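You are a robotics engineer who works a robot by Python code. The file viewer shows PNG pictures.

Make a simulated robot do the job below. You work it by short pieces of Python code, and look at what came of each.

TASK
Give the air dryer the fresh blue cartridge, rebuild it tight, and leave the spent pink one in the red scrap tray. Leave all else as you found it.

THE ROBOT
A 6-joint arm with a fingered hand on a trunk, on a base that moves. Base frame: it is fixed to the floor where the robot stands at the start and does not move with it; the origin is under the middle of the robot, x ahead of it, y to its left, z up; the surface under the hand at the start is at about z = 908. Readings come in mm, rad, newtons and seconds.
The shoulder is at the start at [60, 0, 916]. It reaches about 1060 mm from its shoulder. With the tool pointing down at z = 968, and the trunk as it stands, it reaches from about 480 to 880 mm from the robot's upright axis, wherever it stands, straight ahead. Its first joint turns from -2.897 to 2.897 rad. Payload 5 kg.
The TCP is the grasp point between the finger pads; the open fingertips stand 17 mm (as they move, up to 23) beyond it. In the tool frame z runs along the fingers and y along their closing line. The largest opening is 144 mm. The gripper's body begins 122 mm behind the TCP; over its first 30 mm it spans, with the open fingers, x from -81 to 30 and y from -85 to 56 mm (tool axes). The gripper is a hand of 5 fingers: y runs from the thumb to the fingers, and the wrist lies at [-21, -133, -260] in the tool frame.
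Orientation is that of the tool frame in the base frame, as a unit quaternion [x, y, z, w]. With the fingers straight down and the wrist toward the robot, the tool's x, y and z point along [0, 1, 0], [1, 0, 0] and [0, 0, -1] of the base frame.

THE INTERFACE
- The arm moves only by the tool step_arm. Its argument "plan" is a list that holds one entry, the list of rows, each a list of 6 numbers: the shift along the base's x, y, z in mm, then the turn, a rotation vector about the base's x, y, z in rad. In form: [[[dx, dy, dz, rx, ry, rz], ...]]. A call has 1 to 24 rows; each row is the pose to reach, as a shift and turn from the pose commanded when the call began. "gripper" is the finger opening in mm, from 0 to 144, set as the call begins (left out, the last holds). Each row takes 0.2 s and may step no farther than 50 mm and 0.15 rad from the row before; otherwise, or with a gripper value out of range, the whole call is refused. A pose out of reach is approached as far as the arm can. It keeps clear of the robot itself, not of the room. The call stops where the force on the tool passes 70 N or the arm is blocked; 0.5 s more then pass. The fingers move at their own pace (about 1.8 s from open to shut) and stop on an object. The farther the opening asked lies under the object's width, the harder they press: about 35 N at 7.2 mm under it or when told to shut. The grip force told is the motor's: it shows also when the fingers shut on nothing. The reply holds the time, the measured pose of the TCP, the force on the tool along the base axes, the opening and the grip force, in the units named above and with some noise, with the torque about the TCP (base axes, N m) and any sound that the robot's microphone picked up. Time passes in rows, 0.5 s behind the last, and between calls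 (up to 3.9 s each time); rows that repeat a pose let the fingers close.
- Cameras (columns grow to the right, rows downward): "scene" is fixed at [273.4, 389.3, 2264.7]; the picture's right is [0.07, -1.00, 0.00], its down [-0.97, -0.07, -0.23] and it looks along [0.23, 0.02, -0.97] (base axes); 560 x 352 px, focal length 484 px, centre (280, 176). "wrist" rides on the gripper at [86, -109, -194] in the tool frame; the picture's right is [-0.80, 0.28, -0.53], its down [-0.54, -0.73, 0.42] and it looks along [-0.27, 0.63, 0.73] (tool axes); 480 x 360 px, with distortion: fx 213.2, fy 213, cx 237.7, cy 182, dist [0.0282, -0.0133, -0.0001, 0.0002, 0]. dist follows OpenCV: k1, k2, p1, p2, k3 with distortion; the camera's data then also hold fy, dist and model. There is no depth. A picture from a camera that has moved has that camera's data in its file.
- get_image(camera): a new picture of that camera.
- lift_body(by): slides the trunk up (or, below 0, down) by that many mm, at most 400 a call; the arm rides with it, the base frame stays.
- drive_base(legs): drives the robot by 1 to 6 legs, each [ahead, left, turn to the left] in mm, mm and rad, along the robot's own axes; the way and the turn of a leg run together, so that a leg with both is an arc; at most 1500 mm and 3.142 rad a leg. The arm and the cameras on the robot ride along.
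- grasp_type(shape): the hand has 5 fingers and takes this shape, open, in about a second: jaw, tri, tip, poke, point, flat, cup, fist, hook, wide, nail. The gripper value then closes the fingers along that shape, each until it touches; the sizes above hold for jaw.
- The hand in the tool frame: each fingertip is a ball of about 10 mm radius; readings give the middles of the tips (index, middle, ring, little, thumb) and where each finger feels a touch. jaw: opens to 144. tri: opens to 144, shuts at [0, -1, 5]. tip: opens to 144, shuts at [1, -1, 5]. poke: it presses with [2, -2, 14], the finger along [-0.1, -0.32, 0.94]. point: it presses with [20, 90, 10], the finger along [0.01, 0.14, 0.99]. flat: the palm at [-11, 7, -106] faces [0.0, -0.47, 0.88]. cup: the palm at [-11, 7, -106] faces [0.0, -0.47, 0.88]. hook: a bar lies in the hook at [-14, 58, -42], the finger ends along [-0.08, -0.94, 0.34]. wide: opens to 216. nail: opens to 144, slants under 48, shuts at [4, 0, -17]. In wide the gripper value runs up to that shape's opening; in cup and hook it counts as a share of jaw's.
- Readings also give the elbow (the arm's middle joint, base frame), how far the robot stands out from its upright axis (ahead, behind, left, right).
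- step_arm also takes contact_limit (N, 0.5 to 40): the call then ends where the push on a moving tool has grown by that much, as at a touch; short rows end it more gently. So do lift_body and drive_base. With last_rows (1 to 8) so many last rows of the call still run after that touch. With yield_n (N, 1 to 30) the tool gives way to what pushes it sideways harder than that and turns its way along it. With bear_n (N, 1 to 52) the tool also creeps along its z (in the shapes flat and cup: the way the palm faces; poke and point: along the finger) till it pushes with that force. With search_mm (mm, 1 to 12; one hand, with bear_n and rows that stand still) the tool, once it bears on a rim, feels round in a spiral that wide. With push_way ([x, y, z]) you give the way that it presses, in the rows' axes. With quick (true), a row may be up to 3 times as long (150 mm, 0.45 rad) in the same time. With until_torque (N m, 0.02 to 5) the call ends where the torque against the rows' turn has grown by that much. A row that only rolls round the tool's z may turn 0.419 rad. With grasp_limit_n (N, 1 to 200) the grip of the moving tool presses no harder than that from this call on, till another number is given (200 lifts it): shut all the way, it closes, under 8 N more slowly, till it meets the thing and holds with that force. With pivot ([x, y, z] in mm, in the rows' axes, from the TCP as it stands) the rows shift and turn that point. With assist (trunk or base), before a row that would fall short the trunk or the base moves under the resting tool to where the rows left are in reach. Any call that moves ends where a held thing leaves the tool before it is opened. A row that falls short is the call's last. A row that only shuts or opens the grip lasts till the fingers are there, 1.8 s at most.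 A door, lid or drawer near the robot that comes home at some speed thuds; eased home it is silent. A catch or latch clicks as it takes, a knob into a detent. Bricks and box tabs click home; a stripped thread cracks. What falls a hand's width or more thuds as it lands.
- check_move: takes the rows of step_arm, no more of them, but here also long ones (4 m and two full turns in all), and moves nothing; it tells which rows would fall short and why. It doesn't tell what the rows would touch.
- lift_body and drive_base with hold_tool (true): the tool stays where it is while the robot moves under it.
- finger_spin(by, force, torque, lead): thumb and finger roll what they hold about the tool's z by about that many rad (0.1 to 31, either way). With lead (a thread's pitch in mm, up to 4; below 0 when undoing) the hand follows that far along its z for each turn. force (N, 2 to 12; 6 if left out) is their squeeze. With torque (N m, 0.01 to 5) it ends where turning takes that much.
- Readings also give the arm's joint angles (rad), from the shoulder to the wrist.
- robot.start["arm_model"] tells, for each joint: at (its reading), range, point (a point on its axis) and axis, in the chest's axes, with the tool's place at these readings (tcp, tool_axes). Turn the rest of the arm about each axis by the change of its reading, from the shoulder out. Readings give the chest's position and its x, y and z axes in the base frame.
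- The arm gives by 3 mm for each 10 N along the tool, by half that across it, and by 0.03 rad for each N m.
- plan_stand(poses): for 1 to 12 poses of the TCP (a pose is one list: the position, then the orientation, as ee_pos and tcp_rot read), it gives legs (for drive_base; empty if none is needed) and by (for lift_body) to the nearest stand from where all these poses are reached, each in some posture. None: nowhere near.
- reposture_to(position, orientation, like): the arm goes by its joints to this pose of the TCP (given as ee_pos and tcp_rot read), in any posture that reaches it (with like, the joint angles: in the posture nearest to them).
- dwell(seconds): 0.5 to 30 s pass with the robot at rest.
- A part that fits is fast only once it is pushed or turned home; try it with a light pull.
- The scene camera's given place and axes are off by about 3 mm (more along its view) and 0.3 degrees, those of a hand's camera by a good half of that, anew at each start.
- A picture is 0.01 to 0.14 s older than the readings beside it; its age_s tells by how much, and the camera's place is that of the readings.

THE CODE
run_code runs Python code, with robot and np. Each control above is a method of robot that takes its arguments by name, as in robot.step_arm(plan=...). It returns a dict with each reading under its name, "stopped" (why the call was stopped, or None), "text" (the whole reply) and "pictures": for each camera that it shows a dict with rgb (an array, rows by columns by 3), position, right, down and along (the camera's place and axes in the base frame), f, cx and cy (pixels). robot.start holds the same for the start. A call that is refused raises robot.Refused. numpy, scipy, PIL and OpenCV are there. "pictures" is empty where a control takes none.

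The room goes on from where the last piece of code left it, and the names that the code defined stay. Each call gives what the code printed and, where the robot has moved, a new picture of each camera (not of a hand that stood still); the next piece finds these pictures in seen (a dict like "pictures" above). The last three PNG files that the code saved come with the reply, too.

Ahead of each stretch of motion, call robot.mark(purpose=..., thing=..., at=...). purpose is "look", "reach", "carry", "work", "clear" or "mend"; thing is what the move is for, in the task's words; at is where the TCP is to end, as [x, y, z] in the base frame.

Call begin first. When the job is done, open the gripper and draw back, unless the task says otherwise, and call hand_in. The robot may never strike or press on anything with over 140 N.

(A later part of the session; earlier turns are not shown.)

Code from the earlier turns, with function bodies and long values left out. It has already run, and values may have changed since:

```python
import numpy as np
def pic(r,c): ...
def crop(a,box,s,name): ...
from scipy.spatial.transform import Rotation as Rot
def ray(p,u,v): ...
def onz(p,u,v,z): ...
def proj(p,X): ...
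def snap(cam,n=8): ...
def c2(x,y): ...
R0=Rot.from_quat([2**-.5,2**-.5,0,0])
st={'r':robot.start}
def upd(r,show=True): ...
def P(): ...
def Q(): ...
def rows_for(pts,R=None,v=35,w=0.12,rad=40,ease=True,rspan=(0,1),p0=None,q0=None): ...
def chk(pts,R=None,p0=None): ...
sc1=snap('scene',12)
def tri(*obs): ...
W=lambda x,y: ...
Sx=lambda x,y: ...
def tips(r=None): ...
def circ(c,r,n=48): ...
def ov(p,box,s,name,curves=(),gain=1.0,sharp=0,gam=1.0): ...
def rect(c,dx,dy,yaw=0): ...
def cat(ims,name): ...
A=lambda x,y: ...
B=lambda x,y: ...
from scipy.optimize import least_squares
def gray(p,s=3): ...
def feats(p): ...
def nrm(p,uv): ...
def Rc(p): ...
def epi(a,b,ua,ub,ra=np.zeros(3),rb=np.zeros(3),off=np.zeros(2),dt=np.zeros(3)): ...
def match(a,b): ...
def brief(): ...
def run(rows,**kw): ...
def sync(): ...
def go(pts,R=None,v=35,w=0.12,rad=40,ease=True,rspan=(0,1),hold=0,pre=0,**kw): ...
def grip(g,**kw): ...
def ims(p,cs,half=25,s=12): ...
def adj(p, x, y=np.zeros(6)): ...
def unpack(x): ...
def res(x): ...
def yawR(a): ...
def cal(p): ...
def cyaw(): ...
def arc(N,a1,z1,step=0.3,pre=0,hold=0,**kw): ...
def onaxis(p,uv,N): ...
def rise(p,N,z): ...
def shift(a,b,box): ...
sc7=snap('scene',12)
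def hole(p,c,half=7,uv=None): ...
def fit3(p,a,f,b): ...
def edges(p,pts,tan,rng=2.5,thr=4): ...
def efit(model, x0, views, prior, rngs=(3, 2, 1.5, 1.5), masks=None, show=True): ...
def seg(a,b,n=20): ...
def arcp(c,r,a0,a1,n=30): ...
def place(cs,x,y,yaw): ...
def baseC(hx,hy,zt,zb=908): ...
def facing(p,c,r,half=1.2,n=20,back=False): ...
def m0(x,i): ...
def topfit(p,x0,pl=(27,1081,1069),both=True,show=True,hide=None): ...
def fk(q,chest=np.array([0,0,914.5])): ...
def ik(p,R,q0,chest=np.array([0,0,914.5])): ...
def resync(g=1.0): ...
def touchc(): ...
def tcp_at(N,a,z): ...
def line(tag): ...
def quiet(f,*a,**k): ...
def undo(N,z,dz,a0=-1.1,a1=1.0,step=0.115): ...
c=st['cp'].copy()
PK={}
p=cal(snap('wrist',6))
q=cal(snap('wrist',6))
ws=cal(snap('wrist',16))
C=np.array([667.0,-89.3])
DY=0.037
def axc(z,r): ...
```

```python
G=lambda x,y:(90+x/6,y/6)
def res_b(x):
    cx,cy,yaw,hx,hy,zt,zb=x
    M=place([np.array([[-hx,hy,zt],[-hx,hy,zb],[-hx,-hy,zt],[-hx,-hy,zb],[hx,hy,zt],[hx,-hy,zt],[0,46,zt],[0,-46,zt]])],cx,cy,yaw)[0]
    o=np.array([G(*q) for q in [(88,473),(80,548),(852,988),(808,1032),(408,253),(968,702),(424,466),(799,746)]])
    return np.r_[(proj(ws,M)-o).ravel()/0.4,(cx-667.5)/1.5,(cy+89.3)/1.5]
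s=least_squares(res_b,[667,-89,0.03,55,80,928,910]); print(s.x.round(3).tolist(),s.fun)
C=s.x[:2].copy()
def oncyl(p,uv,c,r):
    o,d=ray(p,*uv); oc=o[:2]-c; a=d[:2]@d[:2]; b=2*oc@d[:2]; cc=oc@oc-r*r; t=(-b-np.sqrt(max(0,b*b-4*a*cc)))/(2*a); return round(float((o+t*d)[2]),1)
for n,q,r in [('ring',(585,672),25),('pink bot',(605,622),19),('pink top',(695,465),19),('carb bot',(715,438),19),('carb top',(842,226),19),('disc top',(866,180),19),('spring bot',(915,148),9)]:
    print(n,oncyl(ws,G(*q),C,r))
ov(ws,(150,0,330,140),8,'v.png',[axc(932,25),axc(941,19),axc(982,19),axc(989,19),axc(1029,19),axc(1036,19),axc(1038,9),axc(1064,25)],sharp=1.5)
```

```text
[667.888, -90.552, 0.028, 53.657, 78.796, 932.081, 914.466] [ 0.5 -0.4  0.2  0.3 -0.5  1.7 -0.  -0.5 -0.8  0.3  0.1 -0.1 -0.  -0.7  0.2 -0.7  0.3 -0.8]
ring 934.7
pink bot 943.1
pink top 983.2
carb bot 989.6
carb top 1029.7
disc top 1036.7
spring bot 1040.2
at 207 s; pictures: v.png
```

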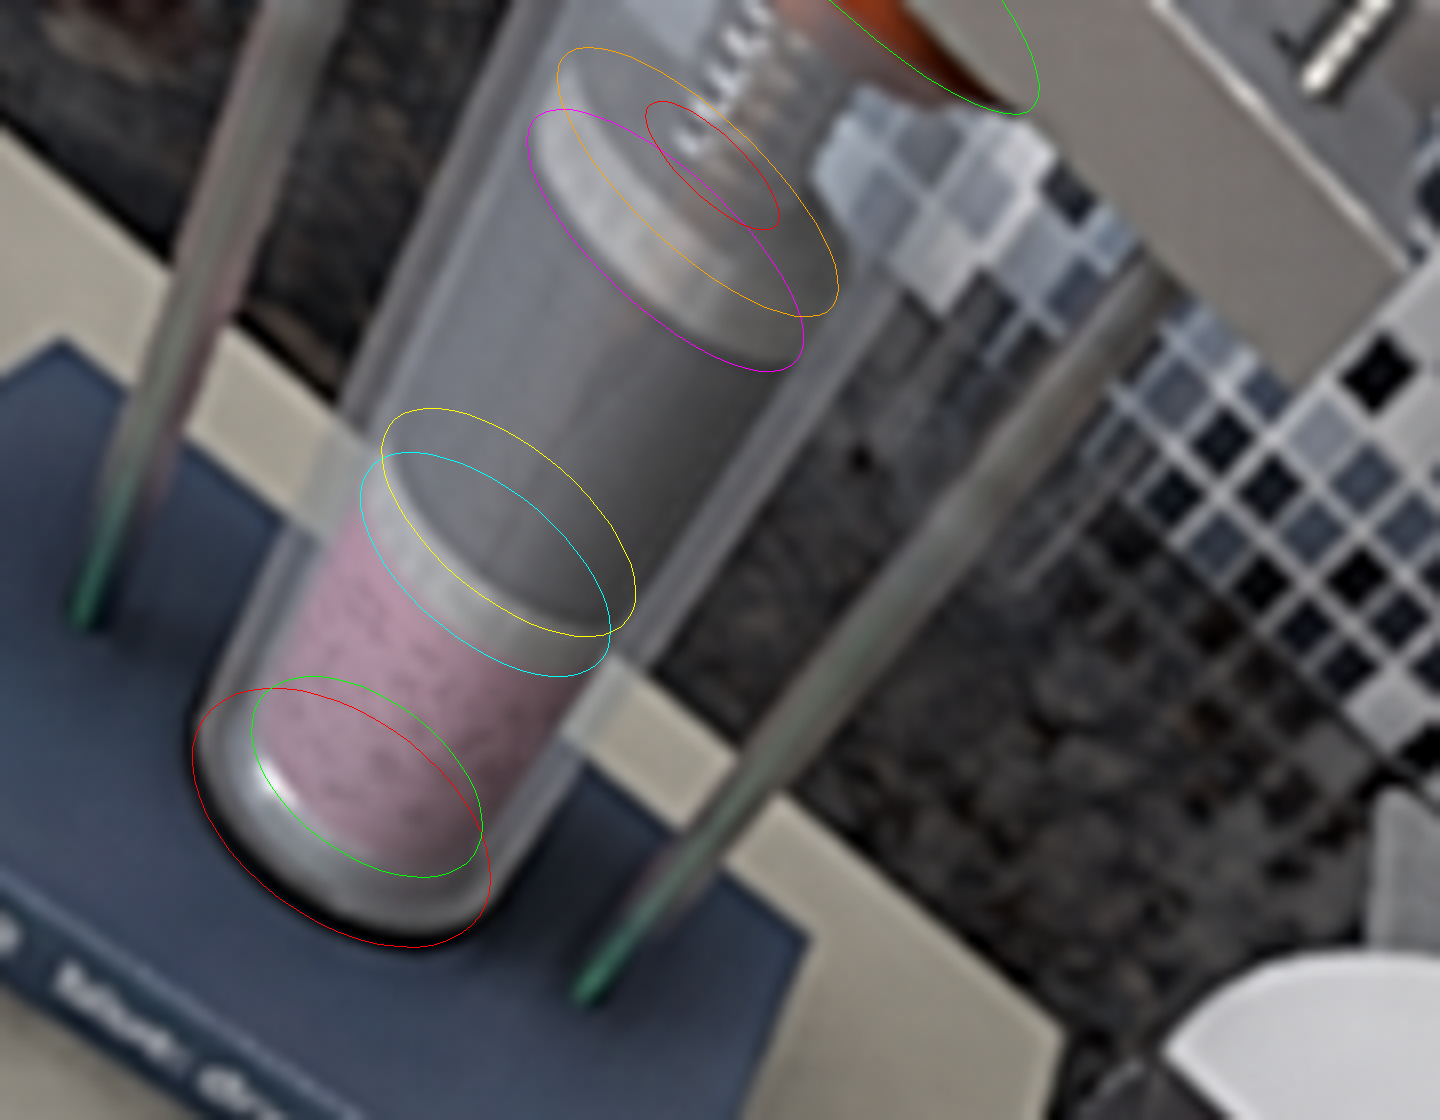

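```python
def run(rows,**kw):
    base=np.zeros(6); cp0=st['cp'].copy(); cq0=st['cq']
    while rows:
        ch,rows=rows[:24],rows[24:]
        rel=[list(map(float,np.r_[np.array(r[:3])-base[:3],(Rot.from_rotvec(r[3:])*Rot.from_rotvec(base[3:]).inv()).as_rotvec()])) for r in ch]
        r=upd(robot.step_arm(plan=[rel],**kw),show=False); b0=base; base=np.array(ch[-1])
        st['cp']=cp0+base[:3]; st['cq']=Rot.from_rotvec(base[3:])*cq0
        if r['stopped'] and "row's line" in r['stopped']:
            L=np.array([b0]+ch); L=np.vstack([np.linspace(L[i],L[i+1],20) for i in range(len(L)-1)])
            m=np.r_[P()-cp0,(Q()*cq0.inv()).as_rotvec()]; k=np.argmin(np.linalg.norm((L-m)*[1,1,1,100,100,100],axis=1))
            st['cp']=cp0+L[k,:3]; st['cq']=Rot.from_rotvec(L[k,3:])*cq0
        elif r['stopped'] or 'bear_n' in kw or 'yield_n' in kw: sync()
        if r['stopped']: break
    e=(Q()*R0.inv()).as_rotvec()
    print('t',r['t'],'pos',P(),'err',P()-st['cp'],'rv',[round(float(x),3) for x in e],'F',r.get('mean force',r['ft_force']),'T',r['ft_torque'],'w',r['width'],'gf',r['finger_force'],'touch',[(i,x) for i,x in enumerate(r.get('touch') or []) if x],(r['stopped'] or '')[:75],{k:r[k] for k in r if k not in robot.start and k not in('touch','mean force',"joints allow a turn about the tool's z of") and not k.startswith('stopped')})
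    return r
st['cp']=np.array([545,-200,927.5]); st['cq']=R0
robot.mark(purpose='clear',thing='right brass nut',at=[545,-200,960])
go([[545,-200,926]],R0,hold=3,gripper=44)
PK['nutR_pic']=cal(snap('wrist',8)); PK['nutR_tcp']=P()
NL=np.array([665.4,-43.4])
robot.mark(purpose='reach',thing='left brass nut of the air dryer',at=[666,-44,1099])
go([[545,-195,1135],[*tcp_at(NL,-1.1,1140)],tcp_at(NL,-1.1,1115)],yawR(-1.1),v=45,rad=70,rspan=(0.15,0.9))
p=cal(snap('wrist',8)); 
h=hole(p,[*NL,1097]); print(h,onz(p,*h,1097))
ov(p,(180,180,290,290),8,'w.png',[circ([*NL,1097],14.5)],sharp=1.5,gam=0.7)
ov(PK['nutR_pic'],(190,190,275,275),8,'n.png',sharp=1.5,gam=.7)
```

```text
t 208.7 pos [ 545.6 -202.2  924.4] err [ 0.6 -2.2 -1.6] rv [-0.01, -0.001, 0.003] F [-0.68, -0.36, 2.36] T [0.01, 0.01, -0.02] w 56.1 gf 0.1 touch [(0, [3.9, 38.5, 16.5])]  {}
t 213.0 pos [ 665.4  -45.1 1111.7] err [-0.7 -0.9 -3.3] rv [-0.009, 0.006, -1.101] F [-0.7, 0.0, 0.6] T [0.0, 0.0, 0.01] w 40.4 gf 0.1 touch []  {}
(np.float64(224.42808062299585), np.float64(231.89842841537757)) [ 665.9  -43.1 1097. ]
at 213 s; pictures: scene, wrist, w.png, n.png
```

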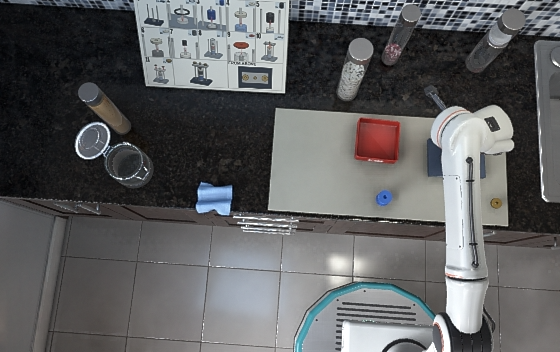

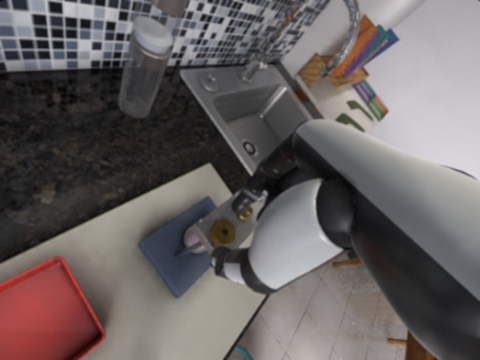

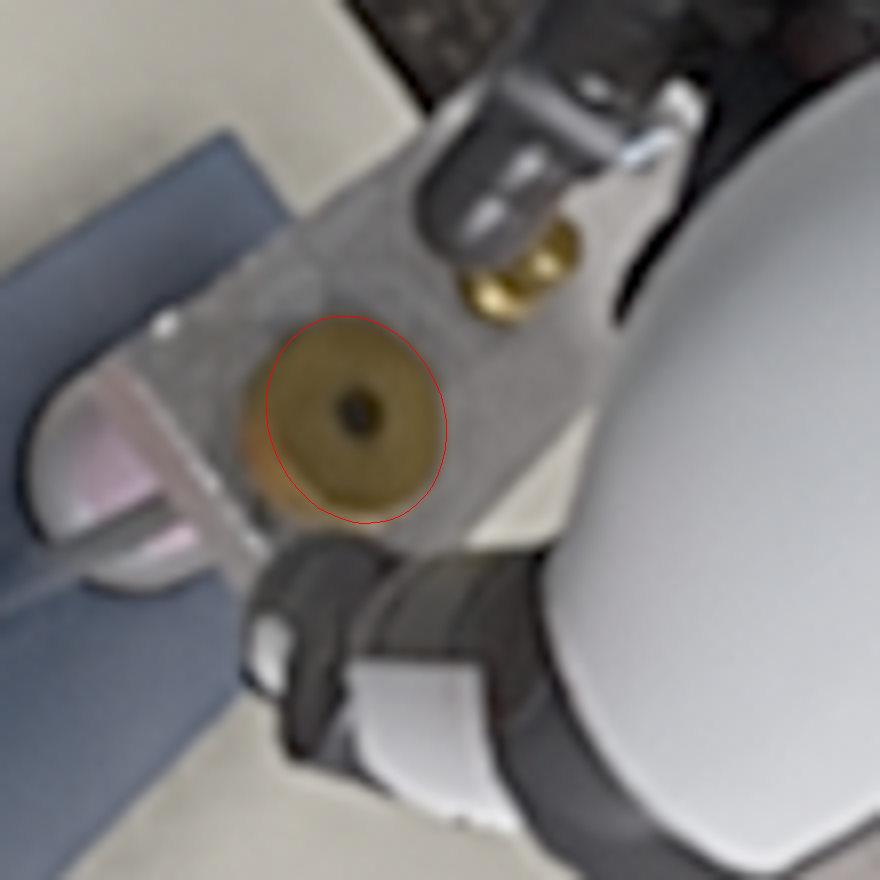

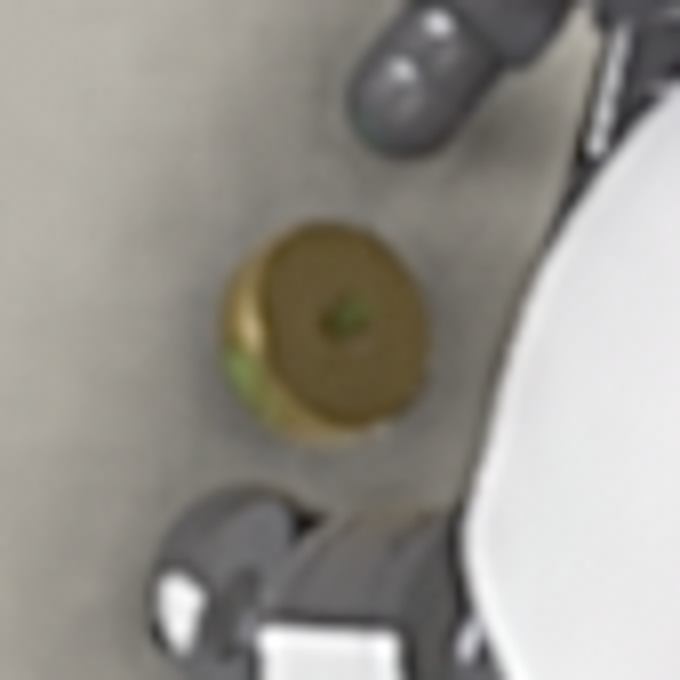

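```python
e=P()-st['cp']; resync(0.8); st['cp'][:2]-=0.4*e[:2]
NL=np.array([665.5,-43.3])
go([tcp_at(NL,-1.1,1099.3)],yawR(-1.1),v=7)
a=cal(snap('wrist',4)); print(hole(a,[*NL,1097]))
grip(0,grasp_limit_n=8); print(touchc())
robot.mark(purpose='work',thing='undo the left brass nut',at=[666,-43,1104])
ok=touchc() is not None and np.linalg.norm(touchc()[0][:2]-[0,-1.3])<2.5 and abs(touchc()[0][2]-5)<2.5
if ok:
    arc(NL,1.0,1100,step=0.09); print(touchc(),Q().inv().apply(st['r']['ft_force']))
c=cal(snap('wrist',4)); s=cal(snap('scene',8)); print(shift(sc7,s,(423,133,440,146)),shift(sc7,s,(423,168,440,182)))
cat([ov(w,(170,170,290,290),6,None,sharp=1.5,gam=0.7) for w in (a,c)],'w.png')
```

```text
t 213.9 pos [ 666.8  -45.3 1100. ] err [ 0.6 -1.2  0.7] rv [-0.003, 0.0, -1.103] F [1.1, 0.6, -0.3] T [0.02, 0.04, -0.01] w 40.4 gf 0.0 touch []  {}
(np.float64(230.36065731308858), np.float64(230.40121083990005))
t 215.4 pos [ 666.5  -45.7 1100.1] err [ 0.3 -1.6  0.8] rv [-0.001, -0.001, -1.103] F [0.4, -0.31, 0.16] T [-0.03, 0.0, -0.06] w 22.5 gf 8.1 touch [(0, [1.1, 13.0, 6.8]), (4, [-1.7, -17.2, 4.7])]  {}
(array([-0.3, -2.1,  5.8]), array([ 665.3,  -44. , 1094.3]))
t 222.2 pos [ 664.3  -41.2 1101.4] err [-0.2 -0.1  1.4] rv [0.001, 0.004, 0.999] F [1.0, 1.5, -0.4] T [0.0, -0.01, -0.01] w 25.3 gf 4.3 touch [(0, [-1.1, 13.1, 5.9]), (4, [-1.7, -15.6, 6.2])]  {}
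(array([-1.4, -1.2,  6.1]), array([ 664.8,  -43. , 1095.3])) [-0.   1.8  0.4]
[0.3700000047683716, -0.17000000178813934] [-0.07999999821186066, -0.10000000149011612]
at 222 s; pictures: scene, wrist, w.png
```

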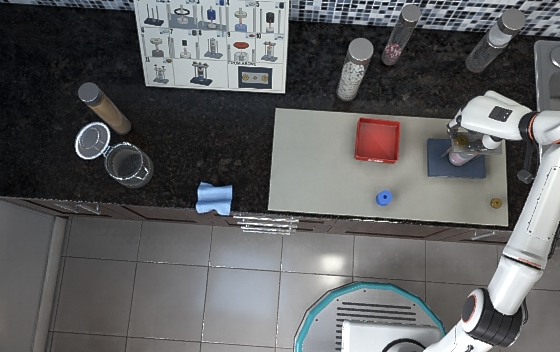

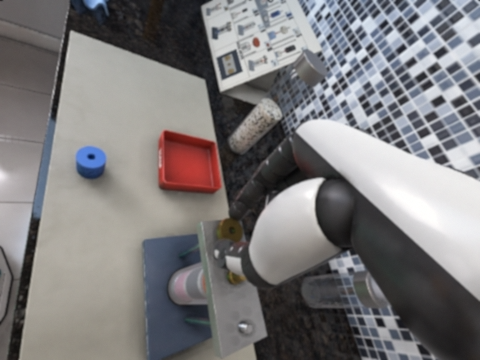

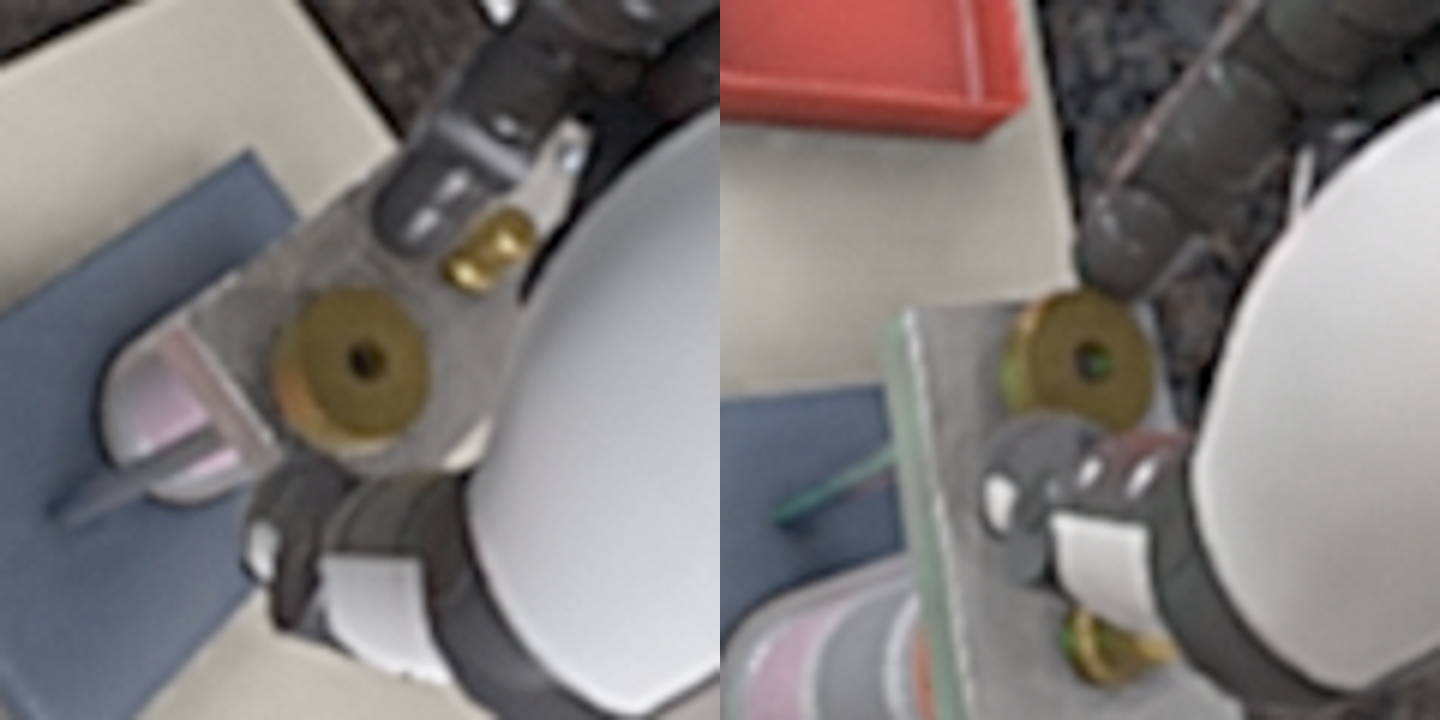

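```python
H=[]; NL=np.array([665.2,-43.4])
def undo(N,z,dz,a0=-1.1,a1=1.0,step=0.115,lim=7):
    r=quiet(arc,N,a0,z,step=0.21,pre=1,gripper=41)
    e0=P()-st['cp']; F0=np.linalg.norm(r['ft_force']); t0=[x for x in (r.get('touch') or []) if x]
    if r['stopped'] or F0>3 or np.linalg.norm(e0)>3.5 or t0: line('back'); return False
    a=cal(snap('wrist',3))
    r=quiet(arc,N,a1,z+dz,step=step,pre=1,gripper=0,grasp_limit_n=lim)
    c=cal(snap('wrist',3)); H.append((a,None,c))
    ha,hc=hole(a,[*N,z-1]),hole(c,[*N,z-1]); tc=touchc(); Ft=Q().inv().apply(r['ft_force'])
    print(len(H),'z',round(z,1),'e0',e0,'e1',P()-st['cp'],'Ft',Ft,'Tz',r['ft_torque'][2],'gf',r['finger_force'],'touch',None if tc is None else tc[0],'holes',np.array(ha),np.array(hc),'top',round(onaxis(a,ha,N)[0],1),round(onaxis(c,hc,N)[0],1),r['stopped'] or '')
    st['Fz']=Ft[2]
    return not r['stopped'] and np.linalg.norm(Ft[:2])<7 and tc is not None
z=1099.2
for i in range(10):
    if not undo(NL,z,0.6 if i<4 else 2.5): break
    if i>=4 and st['Fz']<1.3: break
    z+=0.33
s=cal(snap('scene',8)); print(shift(sc7,s,(423,133,440,146)),shift(sc7,s,(423,168,440,182)))
cat([ov(H[i][2],(170,170,290,340),5,None,sharp=1.5,gam=0.7) for i in (0,-1)],'b.png')
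```

```text
1 z 1099.2 e0 [ 1.  -0.5  1.4] e1 [ 0.7 -0.4  0.9] Ft [ 2.1 -0.8 -1.2] Tz -0.03 gf 7.4 touch [-1.1 -1.4  5.2] holes [231.8 230.6] [232.3 230.1] top 1096.7 1099.2 
2 z 1099.5 e0 [ 1.  -0.8  1.8] e1 [-0.1  0.3  0.3] Ft [-2.   1.4  2.1] Tz -0.01 gf 6.9 touch [ 0.3 -1.6  5.7] holes [231.2 230.7] [231.9 230.5] top 1096.7 1097.2 
3 z 1099.9 e0 [ 0.9 -0.5 -0.5] e1 [ 0.2 -0.8  0.2] Ft [-1.7 -1.7 -0.8] Tz -0.05 gf 6.9 touch [ 0.9 -0.2  4.8] holes [231.8 229.9] [232.1 229.8] top 1098.2 1100.0 
4 z 1100.2 e0 [0.4 0.6 0.5] e1 [ 0.2 -1.2 -0.5] Ft [-0.5 -1.6  0. ] Tz -0.05 gf 7.4 touch [ 0.3 -0.2  5.6] holes [232.2 230.1] [232.9 230.2] top 1096.8 1098.5 
5 z 1100.5 e0 [-0.  -0.6  0.8] e1 [-0.6 -0.7 -0. ] Ft [-3.5  2.7  2.4] Tz 0.02 gf 7.1 touch [ 0.2 -0.6  5.6] holes [231.7 230.4] [231.6 230.2] top 1097.8 1099.9 
6 z 1100.8 e0 [-0.  -0.5 -0.7] e1 [ 0.3 -0.9 -0.4] Ft [-2.2  0.5  1.5] Tz -0.04 gf 7.3 touch [ 0.2 -0.4  5.5] holes [231.4 229.7] [231.7 229.8] top 1097.5 1100.9 
7 z 1101.2 e0 [1.  0.2 1.4] e1 [-0.6 -1.7  0.3] Ft [-0.1 -2.1  1. ] Tz -0.02 gf 7.1 touch [-0.1 -0.1  6. ] holes [230.9 231.3] [231.9 230.9] top 1094.8 1099.5 
[0.20000000298023224, 0.20000000298023224] [-0.009999999776482582, -0.23000000417232513]
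at 294 s; pictures: scene, wrist, b.png
```

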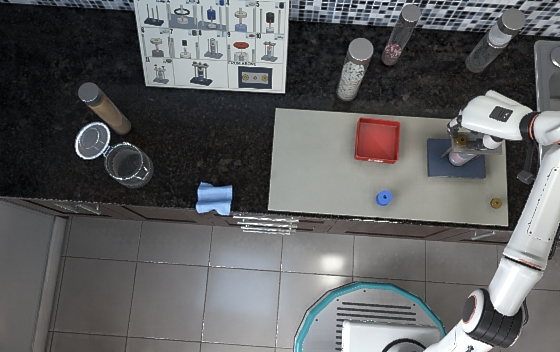

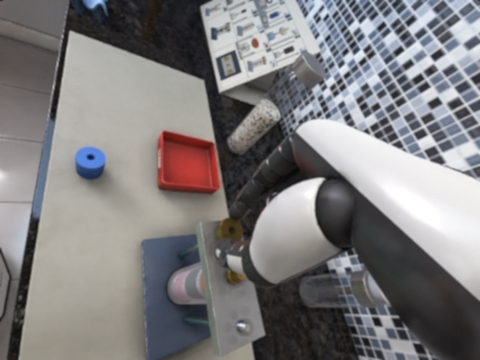

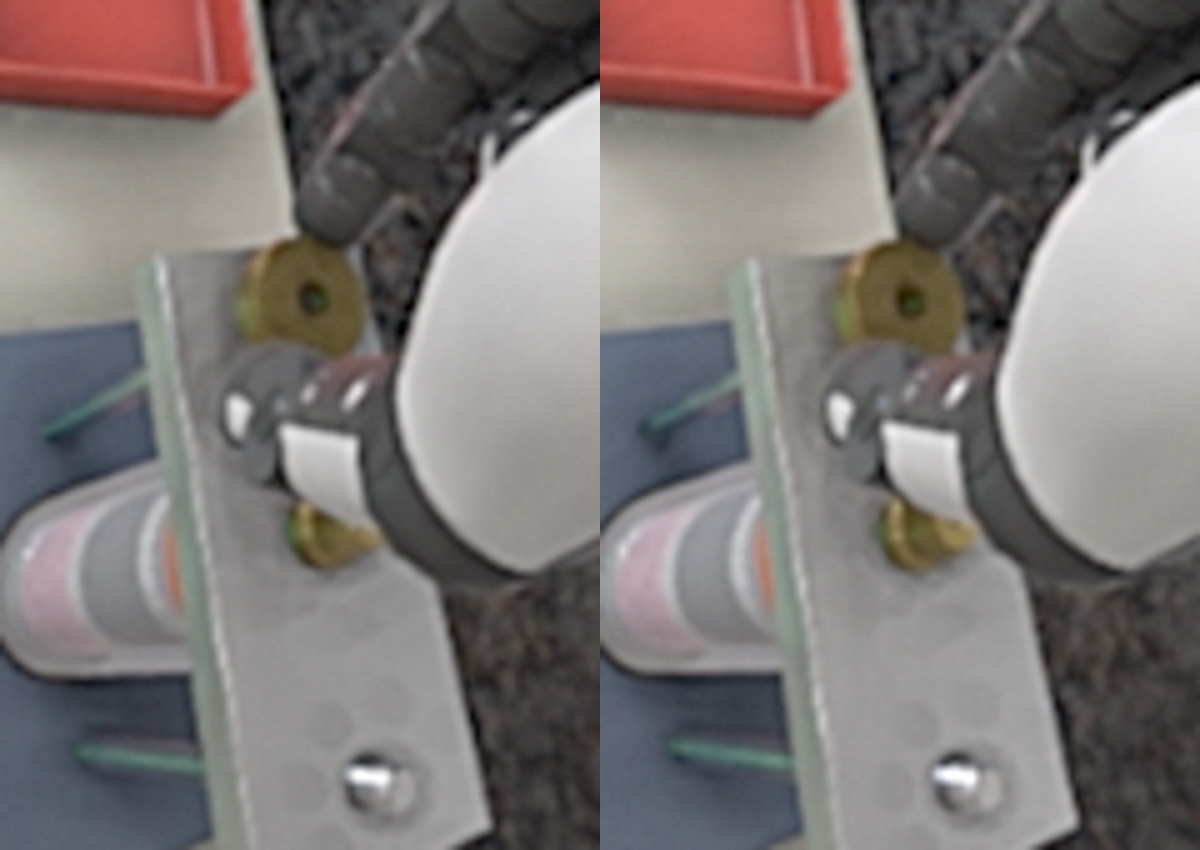

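```python
def undo2(N,z,dz,a0=-1.1,a1=0.95):
    r=quiet(arc,N,a0,z,step=0.21,pre=1,gripper=41); line('back')
    if r['stopped'] or np.linalg.norm(r['ft_force'])>3: return None
    a=cal(snap('wrist',3))
    r=quiet(arc,N,a1,z+dz,step=0.115,pre=1,hold=2,gripper=0); line('turn')
    c=cal(snap('wrist',3)); H.append((a,None,c)); F=Q().inv().apply(r.get('mean force',r['ft_force']))
    print('  mean',F,np.array(hole(a,[*N,z-1])),np.array(hole(c,[*N,z-1]))); return F
for z in (1099.8,1100.2,1100.5):
    F=undo2(NL,z,3.2)
    if F is None or F[2]<1.2: break
```

```text
back t 298.5 pos [ 666.5  -44.  1101.5] err [0.6 0.2 1.7] Ftool [-0.5  0.4  0.1] Tz 0.01 w 40.4 touch None []   
turn t 304.9 pos [ 664.4  -42.3 1101.6] err [ 0.1 -1.1 -1.4] Ftool [ 0.9 -0.9  3.6] Tz 0.0 w 24.6 touch [-0.2 -0.9  5.2]    
  mean [ 0.  -1.1  3. ] [232.  229.9] [232.9 230.2]
back t 309.2 pos [ 665.9  -44.3 1100.6] err [-0.  -0.1  0.4] Ftool [-0.4  0.2 -0.6] Tz 0.02 w 40.4 touch None []   
turn t 315.7 pos [ 665.8  -43.1 1102.5] err [ 1.5 -1.9 -0.9] Ftool [-0.1  0.3  4.3] Tz -0.06 w 23.4 touch [-0.5 -0.5  5.2]    
  mean [-0.3  0.3  4.3] [233.1 230. ] [232.4 229.8]
back t 320.6 pos [ 666.2  -45.  1101.6] err [ 0.3 -0.8  1.1] Ftool [-1.  -0.7  0.6] Tz -0.04 w 41.9 touch None []   
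turn t 327.1 pos [ 663.4  -42.4 1102.8] err [-0.9 -1.2 -0.9] Ftool [0.2 0.7 3.1] Tz -0.04 w 25.0 touch [ 0.2 -0.3  4.9]    
  mean [-0.9  1.4  3.7] [232.  230.2] [232.6 230. ]
at 327 s; pictures: scene, wrist
```

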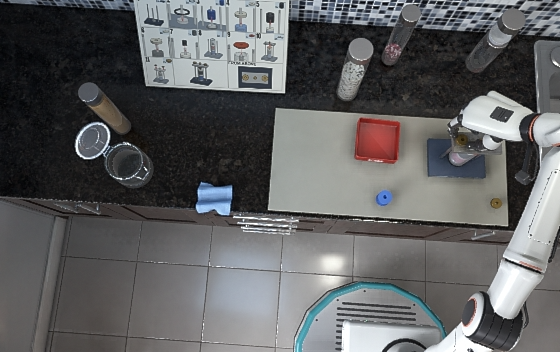

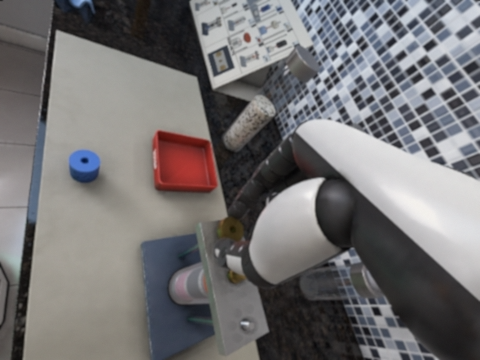

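```python
for z in (1100.9,1101.2,1101.5,1101.9):
    F=undo2(NL,z,3.2)
    if F is None or F[2]<1.2: break
cat([ov(H[i][0],(170,170,290,290),6,None,sharp=1.5,gam=0.7) for i in (0,-1)],'b.png')
```

```text
back t 332.1 pos [ 665.8  -44.3 1101.1] err [-0.1 -0.1  0.2] Ftool [ 0.4 -0.4 -0.2] Tz -0.02 w 40.2 touch None []   
turn t 338.5 pos [ 663.4  -43.1 1103.9] err [-0.9 -1.9 -0.2] Ftool [ 0.6 -0.4  3.9] Tz -0.07 w 23.7 touch [-0.9 -0.5  5. ]    
  mean [ 0.4 -1.2  4.5] [232.7 229.4] [232.7 230.4]
back t 343.6 pos [ 664.8  -45.9 1101.5] err [-1.1 -1.7  0.3] Ftool [ 0.   0.1 -0.4] Tz -0.01 w 39.6 touch None []   
turn t 350.1 pos [ 666.3  -42.2 1104.9] err [ 2.  -1.   0.5] Ftool [-0.8  0.4 -0. ] Tz 0.01 w 23.8 touch [-1.4 -1.6  5. ]    
code20:8: RuntimeWarning: invalid value encountered in scalar divide
  wv=np.clip((ref*0.85-a)/(ref*0.35),0,1)*m; u,v=(wv*xx).sum()/wv.sum(),(wv*yy).sum()/wv.sum()
Traceback (most recent call last):
  File "code36", line 3, in <module>
    F=undo2(NL,z,3.2)
  File "code35", line 8, in undo2
    print('  mean',F,np.array(hole(a,[*N,z-1])),np.array(hole(c,[*N,z-1]))); return F
                                                         ~~~~^^^^^^^^^^^^
  File "code20", line 5, in hole
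    x0,y0=int(round(u))-half,int(round(v))-half; a=g[y0:y0+2*half,x0:x0+2*half]
              ~~~~~^^^
ValueError: cannot convert float NaN to integer
at 350 s; pictures: scene, wrist
```

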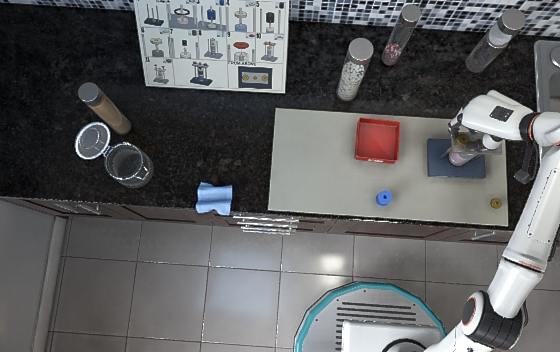

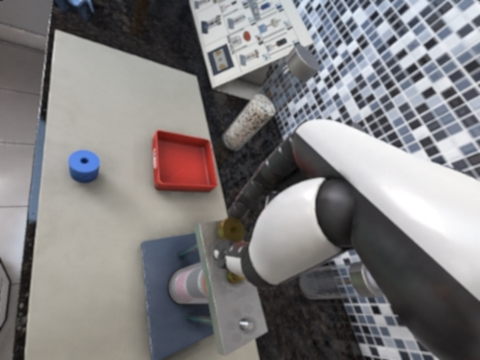

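```python
print(st['r'].get('mean force'))
robot.mark(purpose='carry',thing='left brass nut to the mat',at=[545,-150,926])
c=st['cp'].copy()
r=go([c+[0,0,20]],yawR(0.8),v=5,contact_limit=3)
if not r['stopped']:
    go([[550,-145,1135],[545,-150,938]],R0,v=40,rad=90,rspan=(0,0.7))
    resync(0.8)
    p=cal(snap('wrist',6))
    ov(p,(190,190,275,275),8,'n.png',sharp=1.5,gam=.7)
```

```text
[-0.24, -0.09, -0.58]
t 351.9 pos [ 664.9  -41.  1124.4] err [0.6 0.2 0. ] rv [0.007, 0.001, 0.804] F [0.2, -0.7, -1.3] T [0.01, -0.01, 0.03] w 23.7 gf 3.8 touch [(0, [-2.3, 12.7, 6.1]), (4, [-1.8, -16.8, 3.6])]  {}
t 355.6 pos [ 546.4 -151.8  938.1] err [ 1.4 -1.8  0.1] rv [0.001, -0.001, 0.003] F [-0.2, 0.5, -0.4] T [0.0, 0.03, -0.01] w 24.8 gf 3.4 touch [(0, [-0.8, 12.7, 5.8]), (4, [-2.5, -16.9, 4.0])]  {}
at 356 s; pictures: scene, wrist, n.png
```

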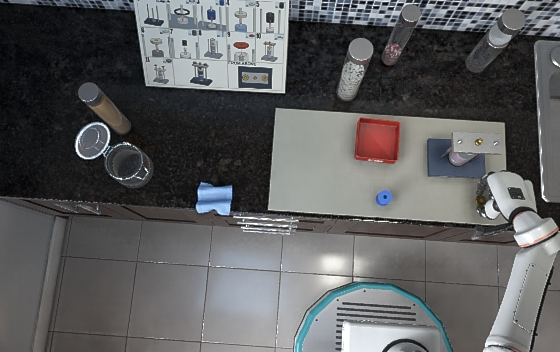

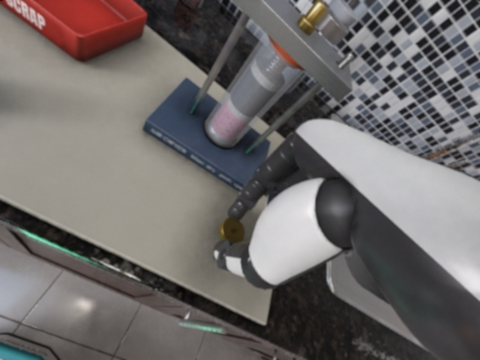

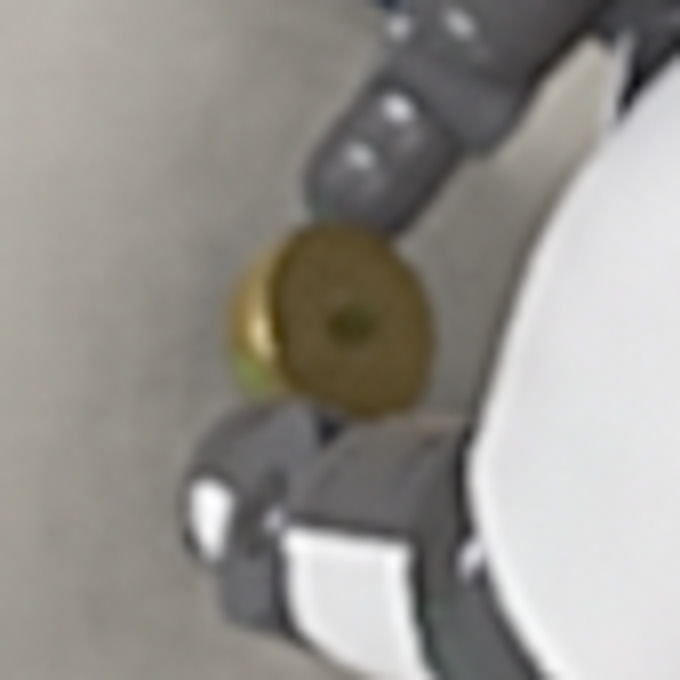

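```python
wsL=cal(snap('wrist',12))
go([[545,-150,925.2]],R0,v=6)
robot.mark(purpose='clear',thing='left brass nut',at=[545,-150,960])
grip(44)
PK['nutL_pic']=cal(snap('wrist',8)); PK['nutL_tcp']=P()
robot.mark(purpose='reach',thing='top plate of the air dryer',at=[667,-87,1080])
go([[545,-145,1135],[640,-95,1140]],yawR(0.035),v=45,rad=80)
r=upd(robot.grasp_type(shape='jaw'))
p=cal(snap('wrist',12)); s=cal(snap('scene',8))
ov(p,(130,150,270,290),8,'w.png',sharp=1.5,gam=0.7)
ov(wsL,(170,0,370,170),7,'v.png',sharp=1.5)
```

```text
t 357.0 pos [ 544.3 -148.2  926.3] err [-0.7  1.8  1.1] rv [0.001, -0.004, 0.003] F [1.0, 0.0, 1.8] T [-0.01, -0.04, 0.03] w 24.8 gf 2.8 touch [(0, [1.1, 16.9, 10.5]), (4, [-2.1, -16.6, 4.2])]  {}
t 358.5 pos [ 544.1 -148.1  925.8] err [-0.9  1.9  0.6] rv [0.001, -0.001, 0.003] F [-0.1, 0.06, 2.08] T [0.0, 0.07, 0.0] w 48.9 gf 7.1 touch [(4, [6.3, -37.2, 18.9])]  {}
t 359.3 pos [ 543.4 -148.9  925.9] err [0. 0. 0.] rv [0.001, -0.001, 0.003] F [-0.5, -0.1, -0.2] T [0.01, 0.02, -0.03] w 44.0 gf 0.0 touch [] stopped in row 2: the held thing left the tool; the commanded pose is now t {}
t 360.2 pos [537.3, -150.6, 927.1] rv [-0.001, -0.004, -0.001] F [-17.8, -1.8, 3.9] T [-0.16, -0.32, -0.25] w 124.4 gf 0.1 stop None
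   touch [[5.7, 76.6, 10.3], [-15.8, 75.6, -2.0], None, None, None]
at 362 s; pictures: scene, wrist, w.png, v.png
```

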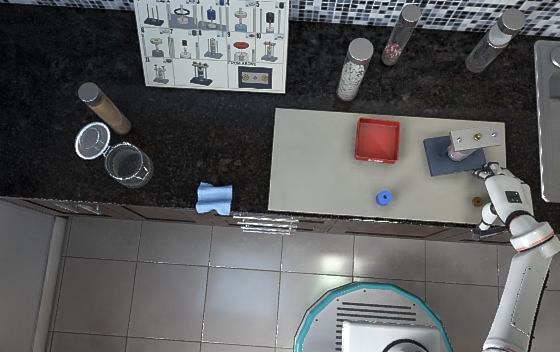

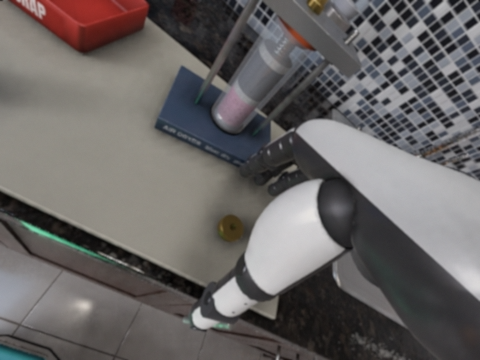

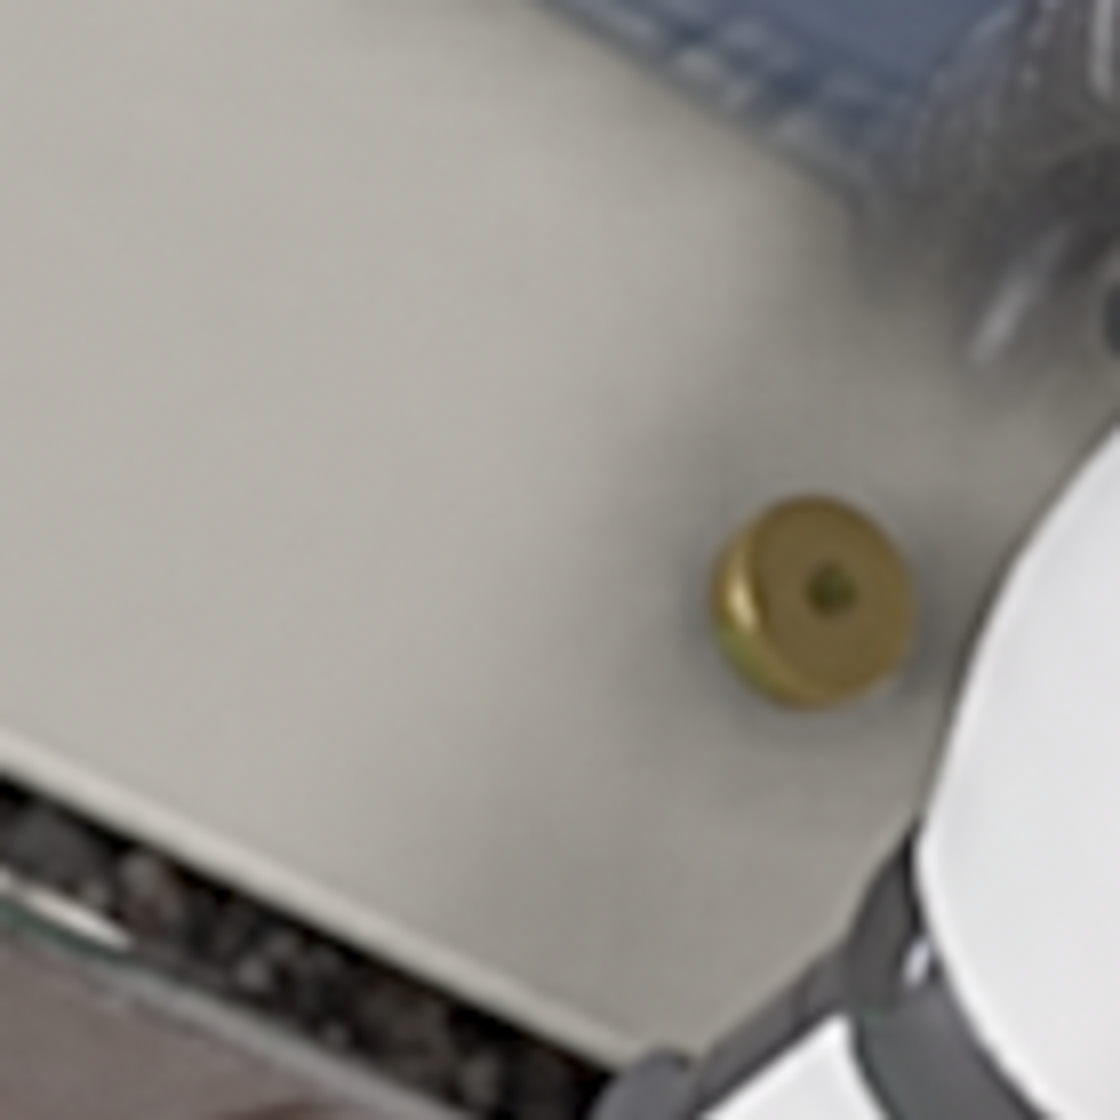

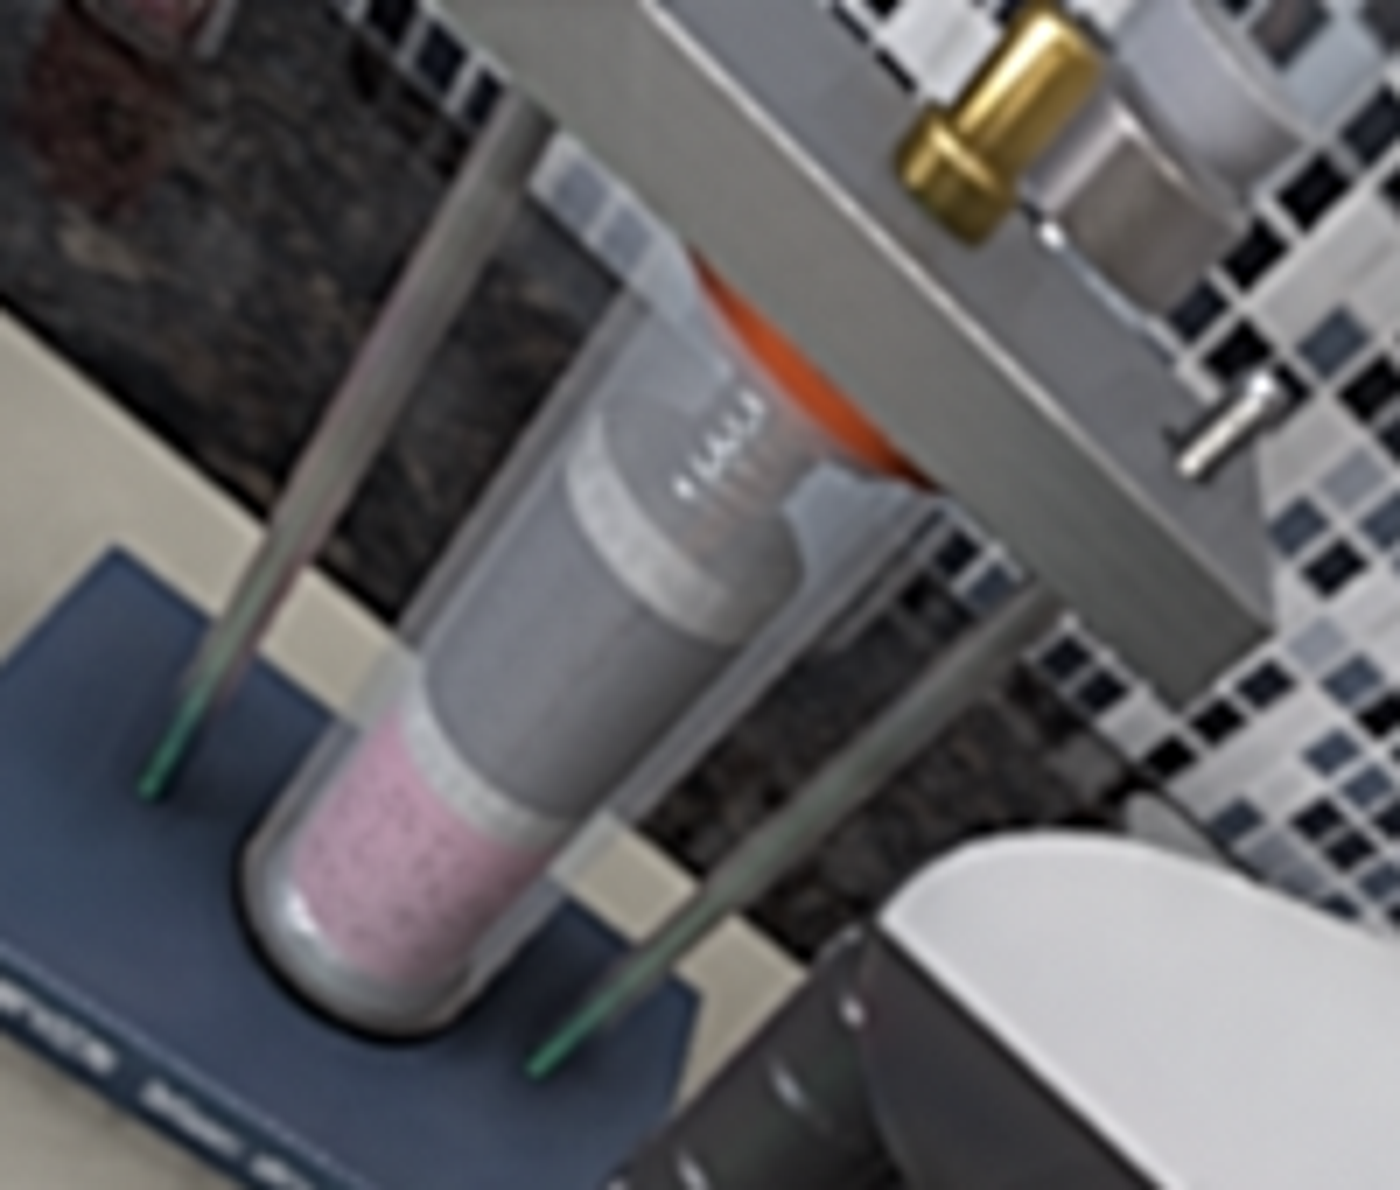

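```python
sc8=cal(snap('scene',12)); wm=cal(snap('wrist',12))
cat([ov(sc1,(410,115,520,215),7,None),ov(sc8,(410,115,520,215),7,None)],'d.png')
ov(wm,(140,0,370,200),6,'w.png',sharp=1.5)
```

```text
at 366 s; pictures: d.png, w.png
```

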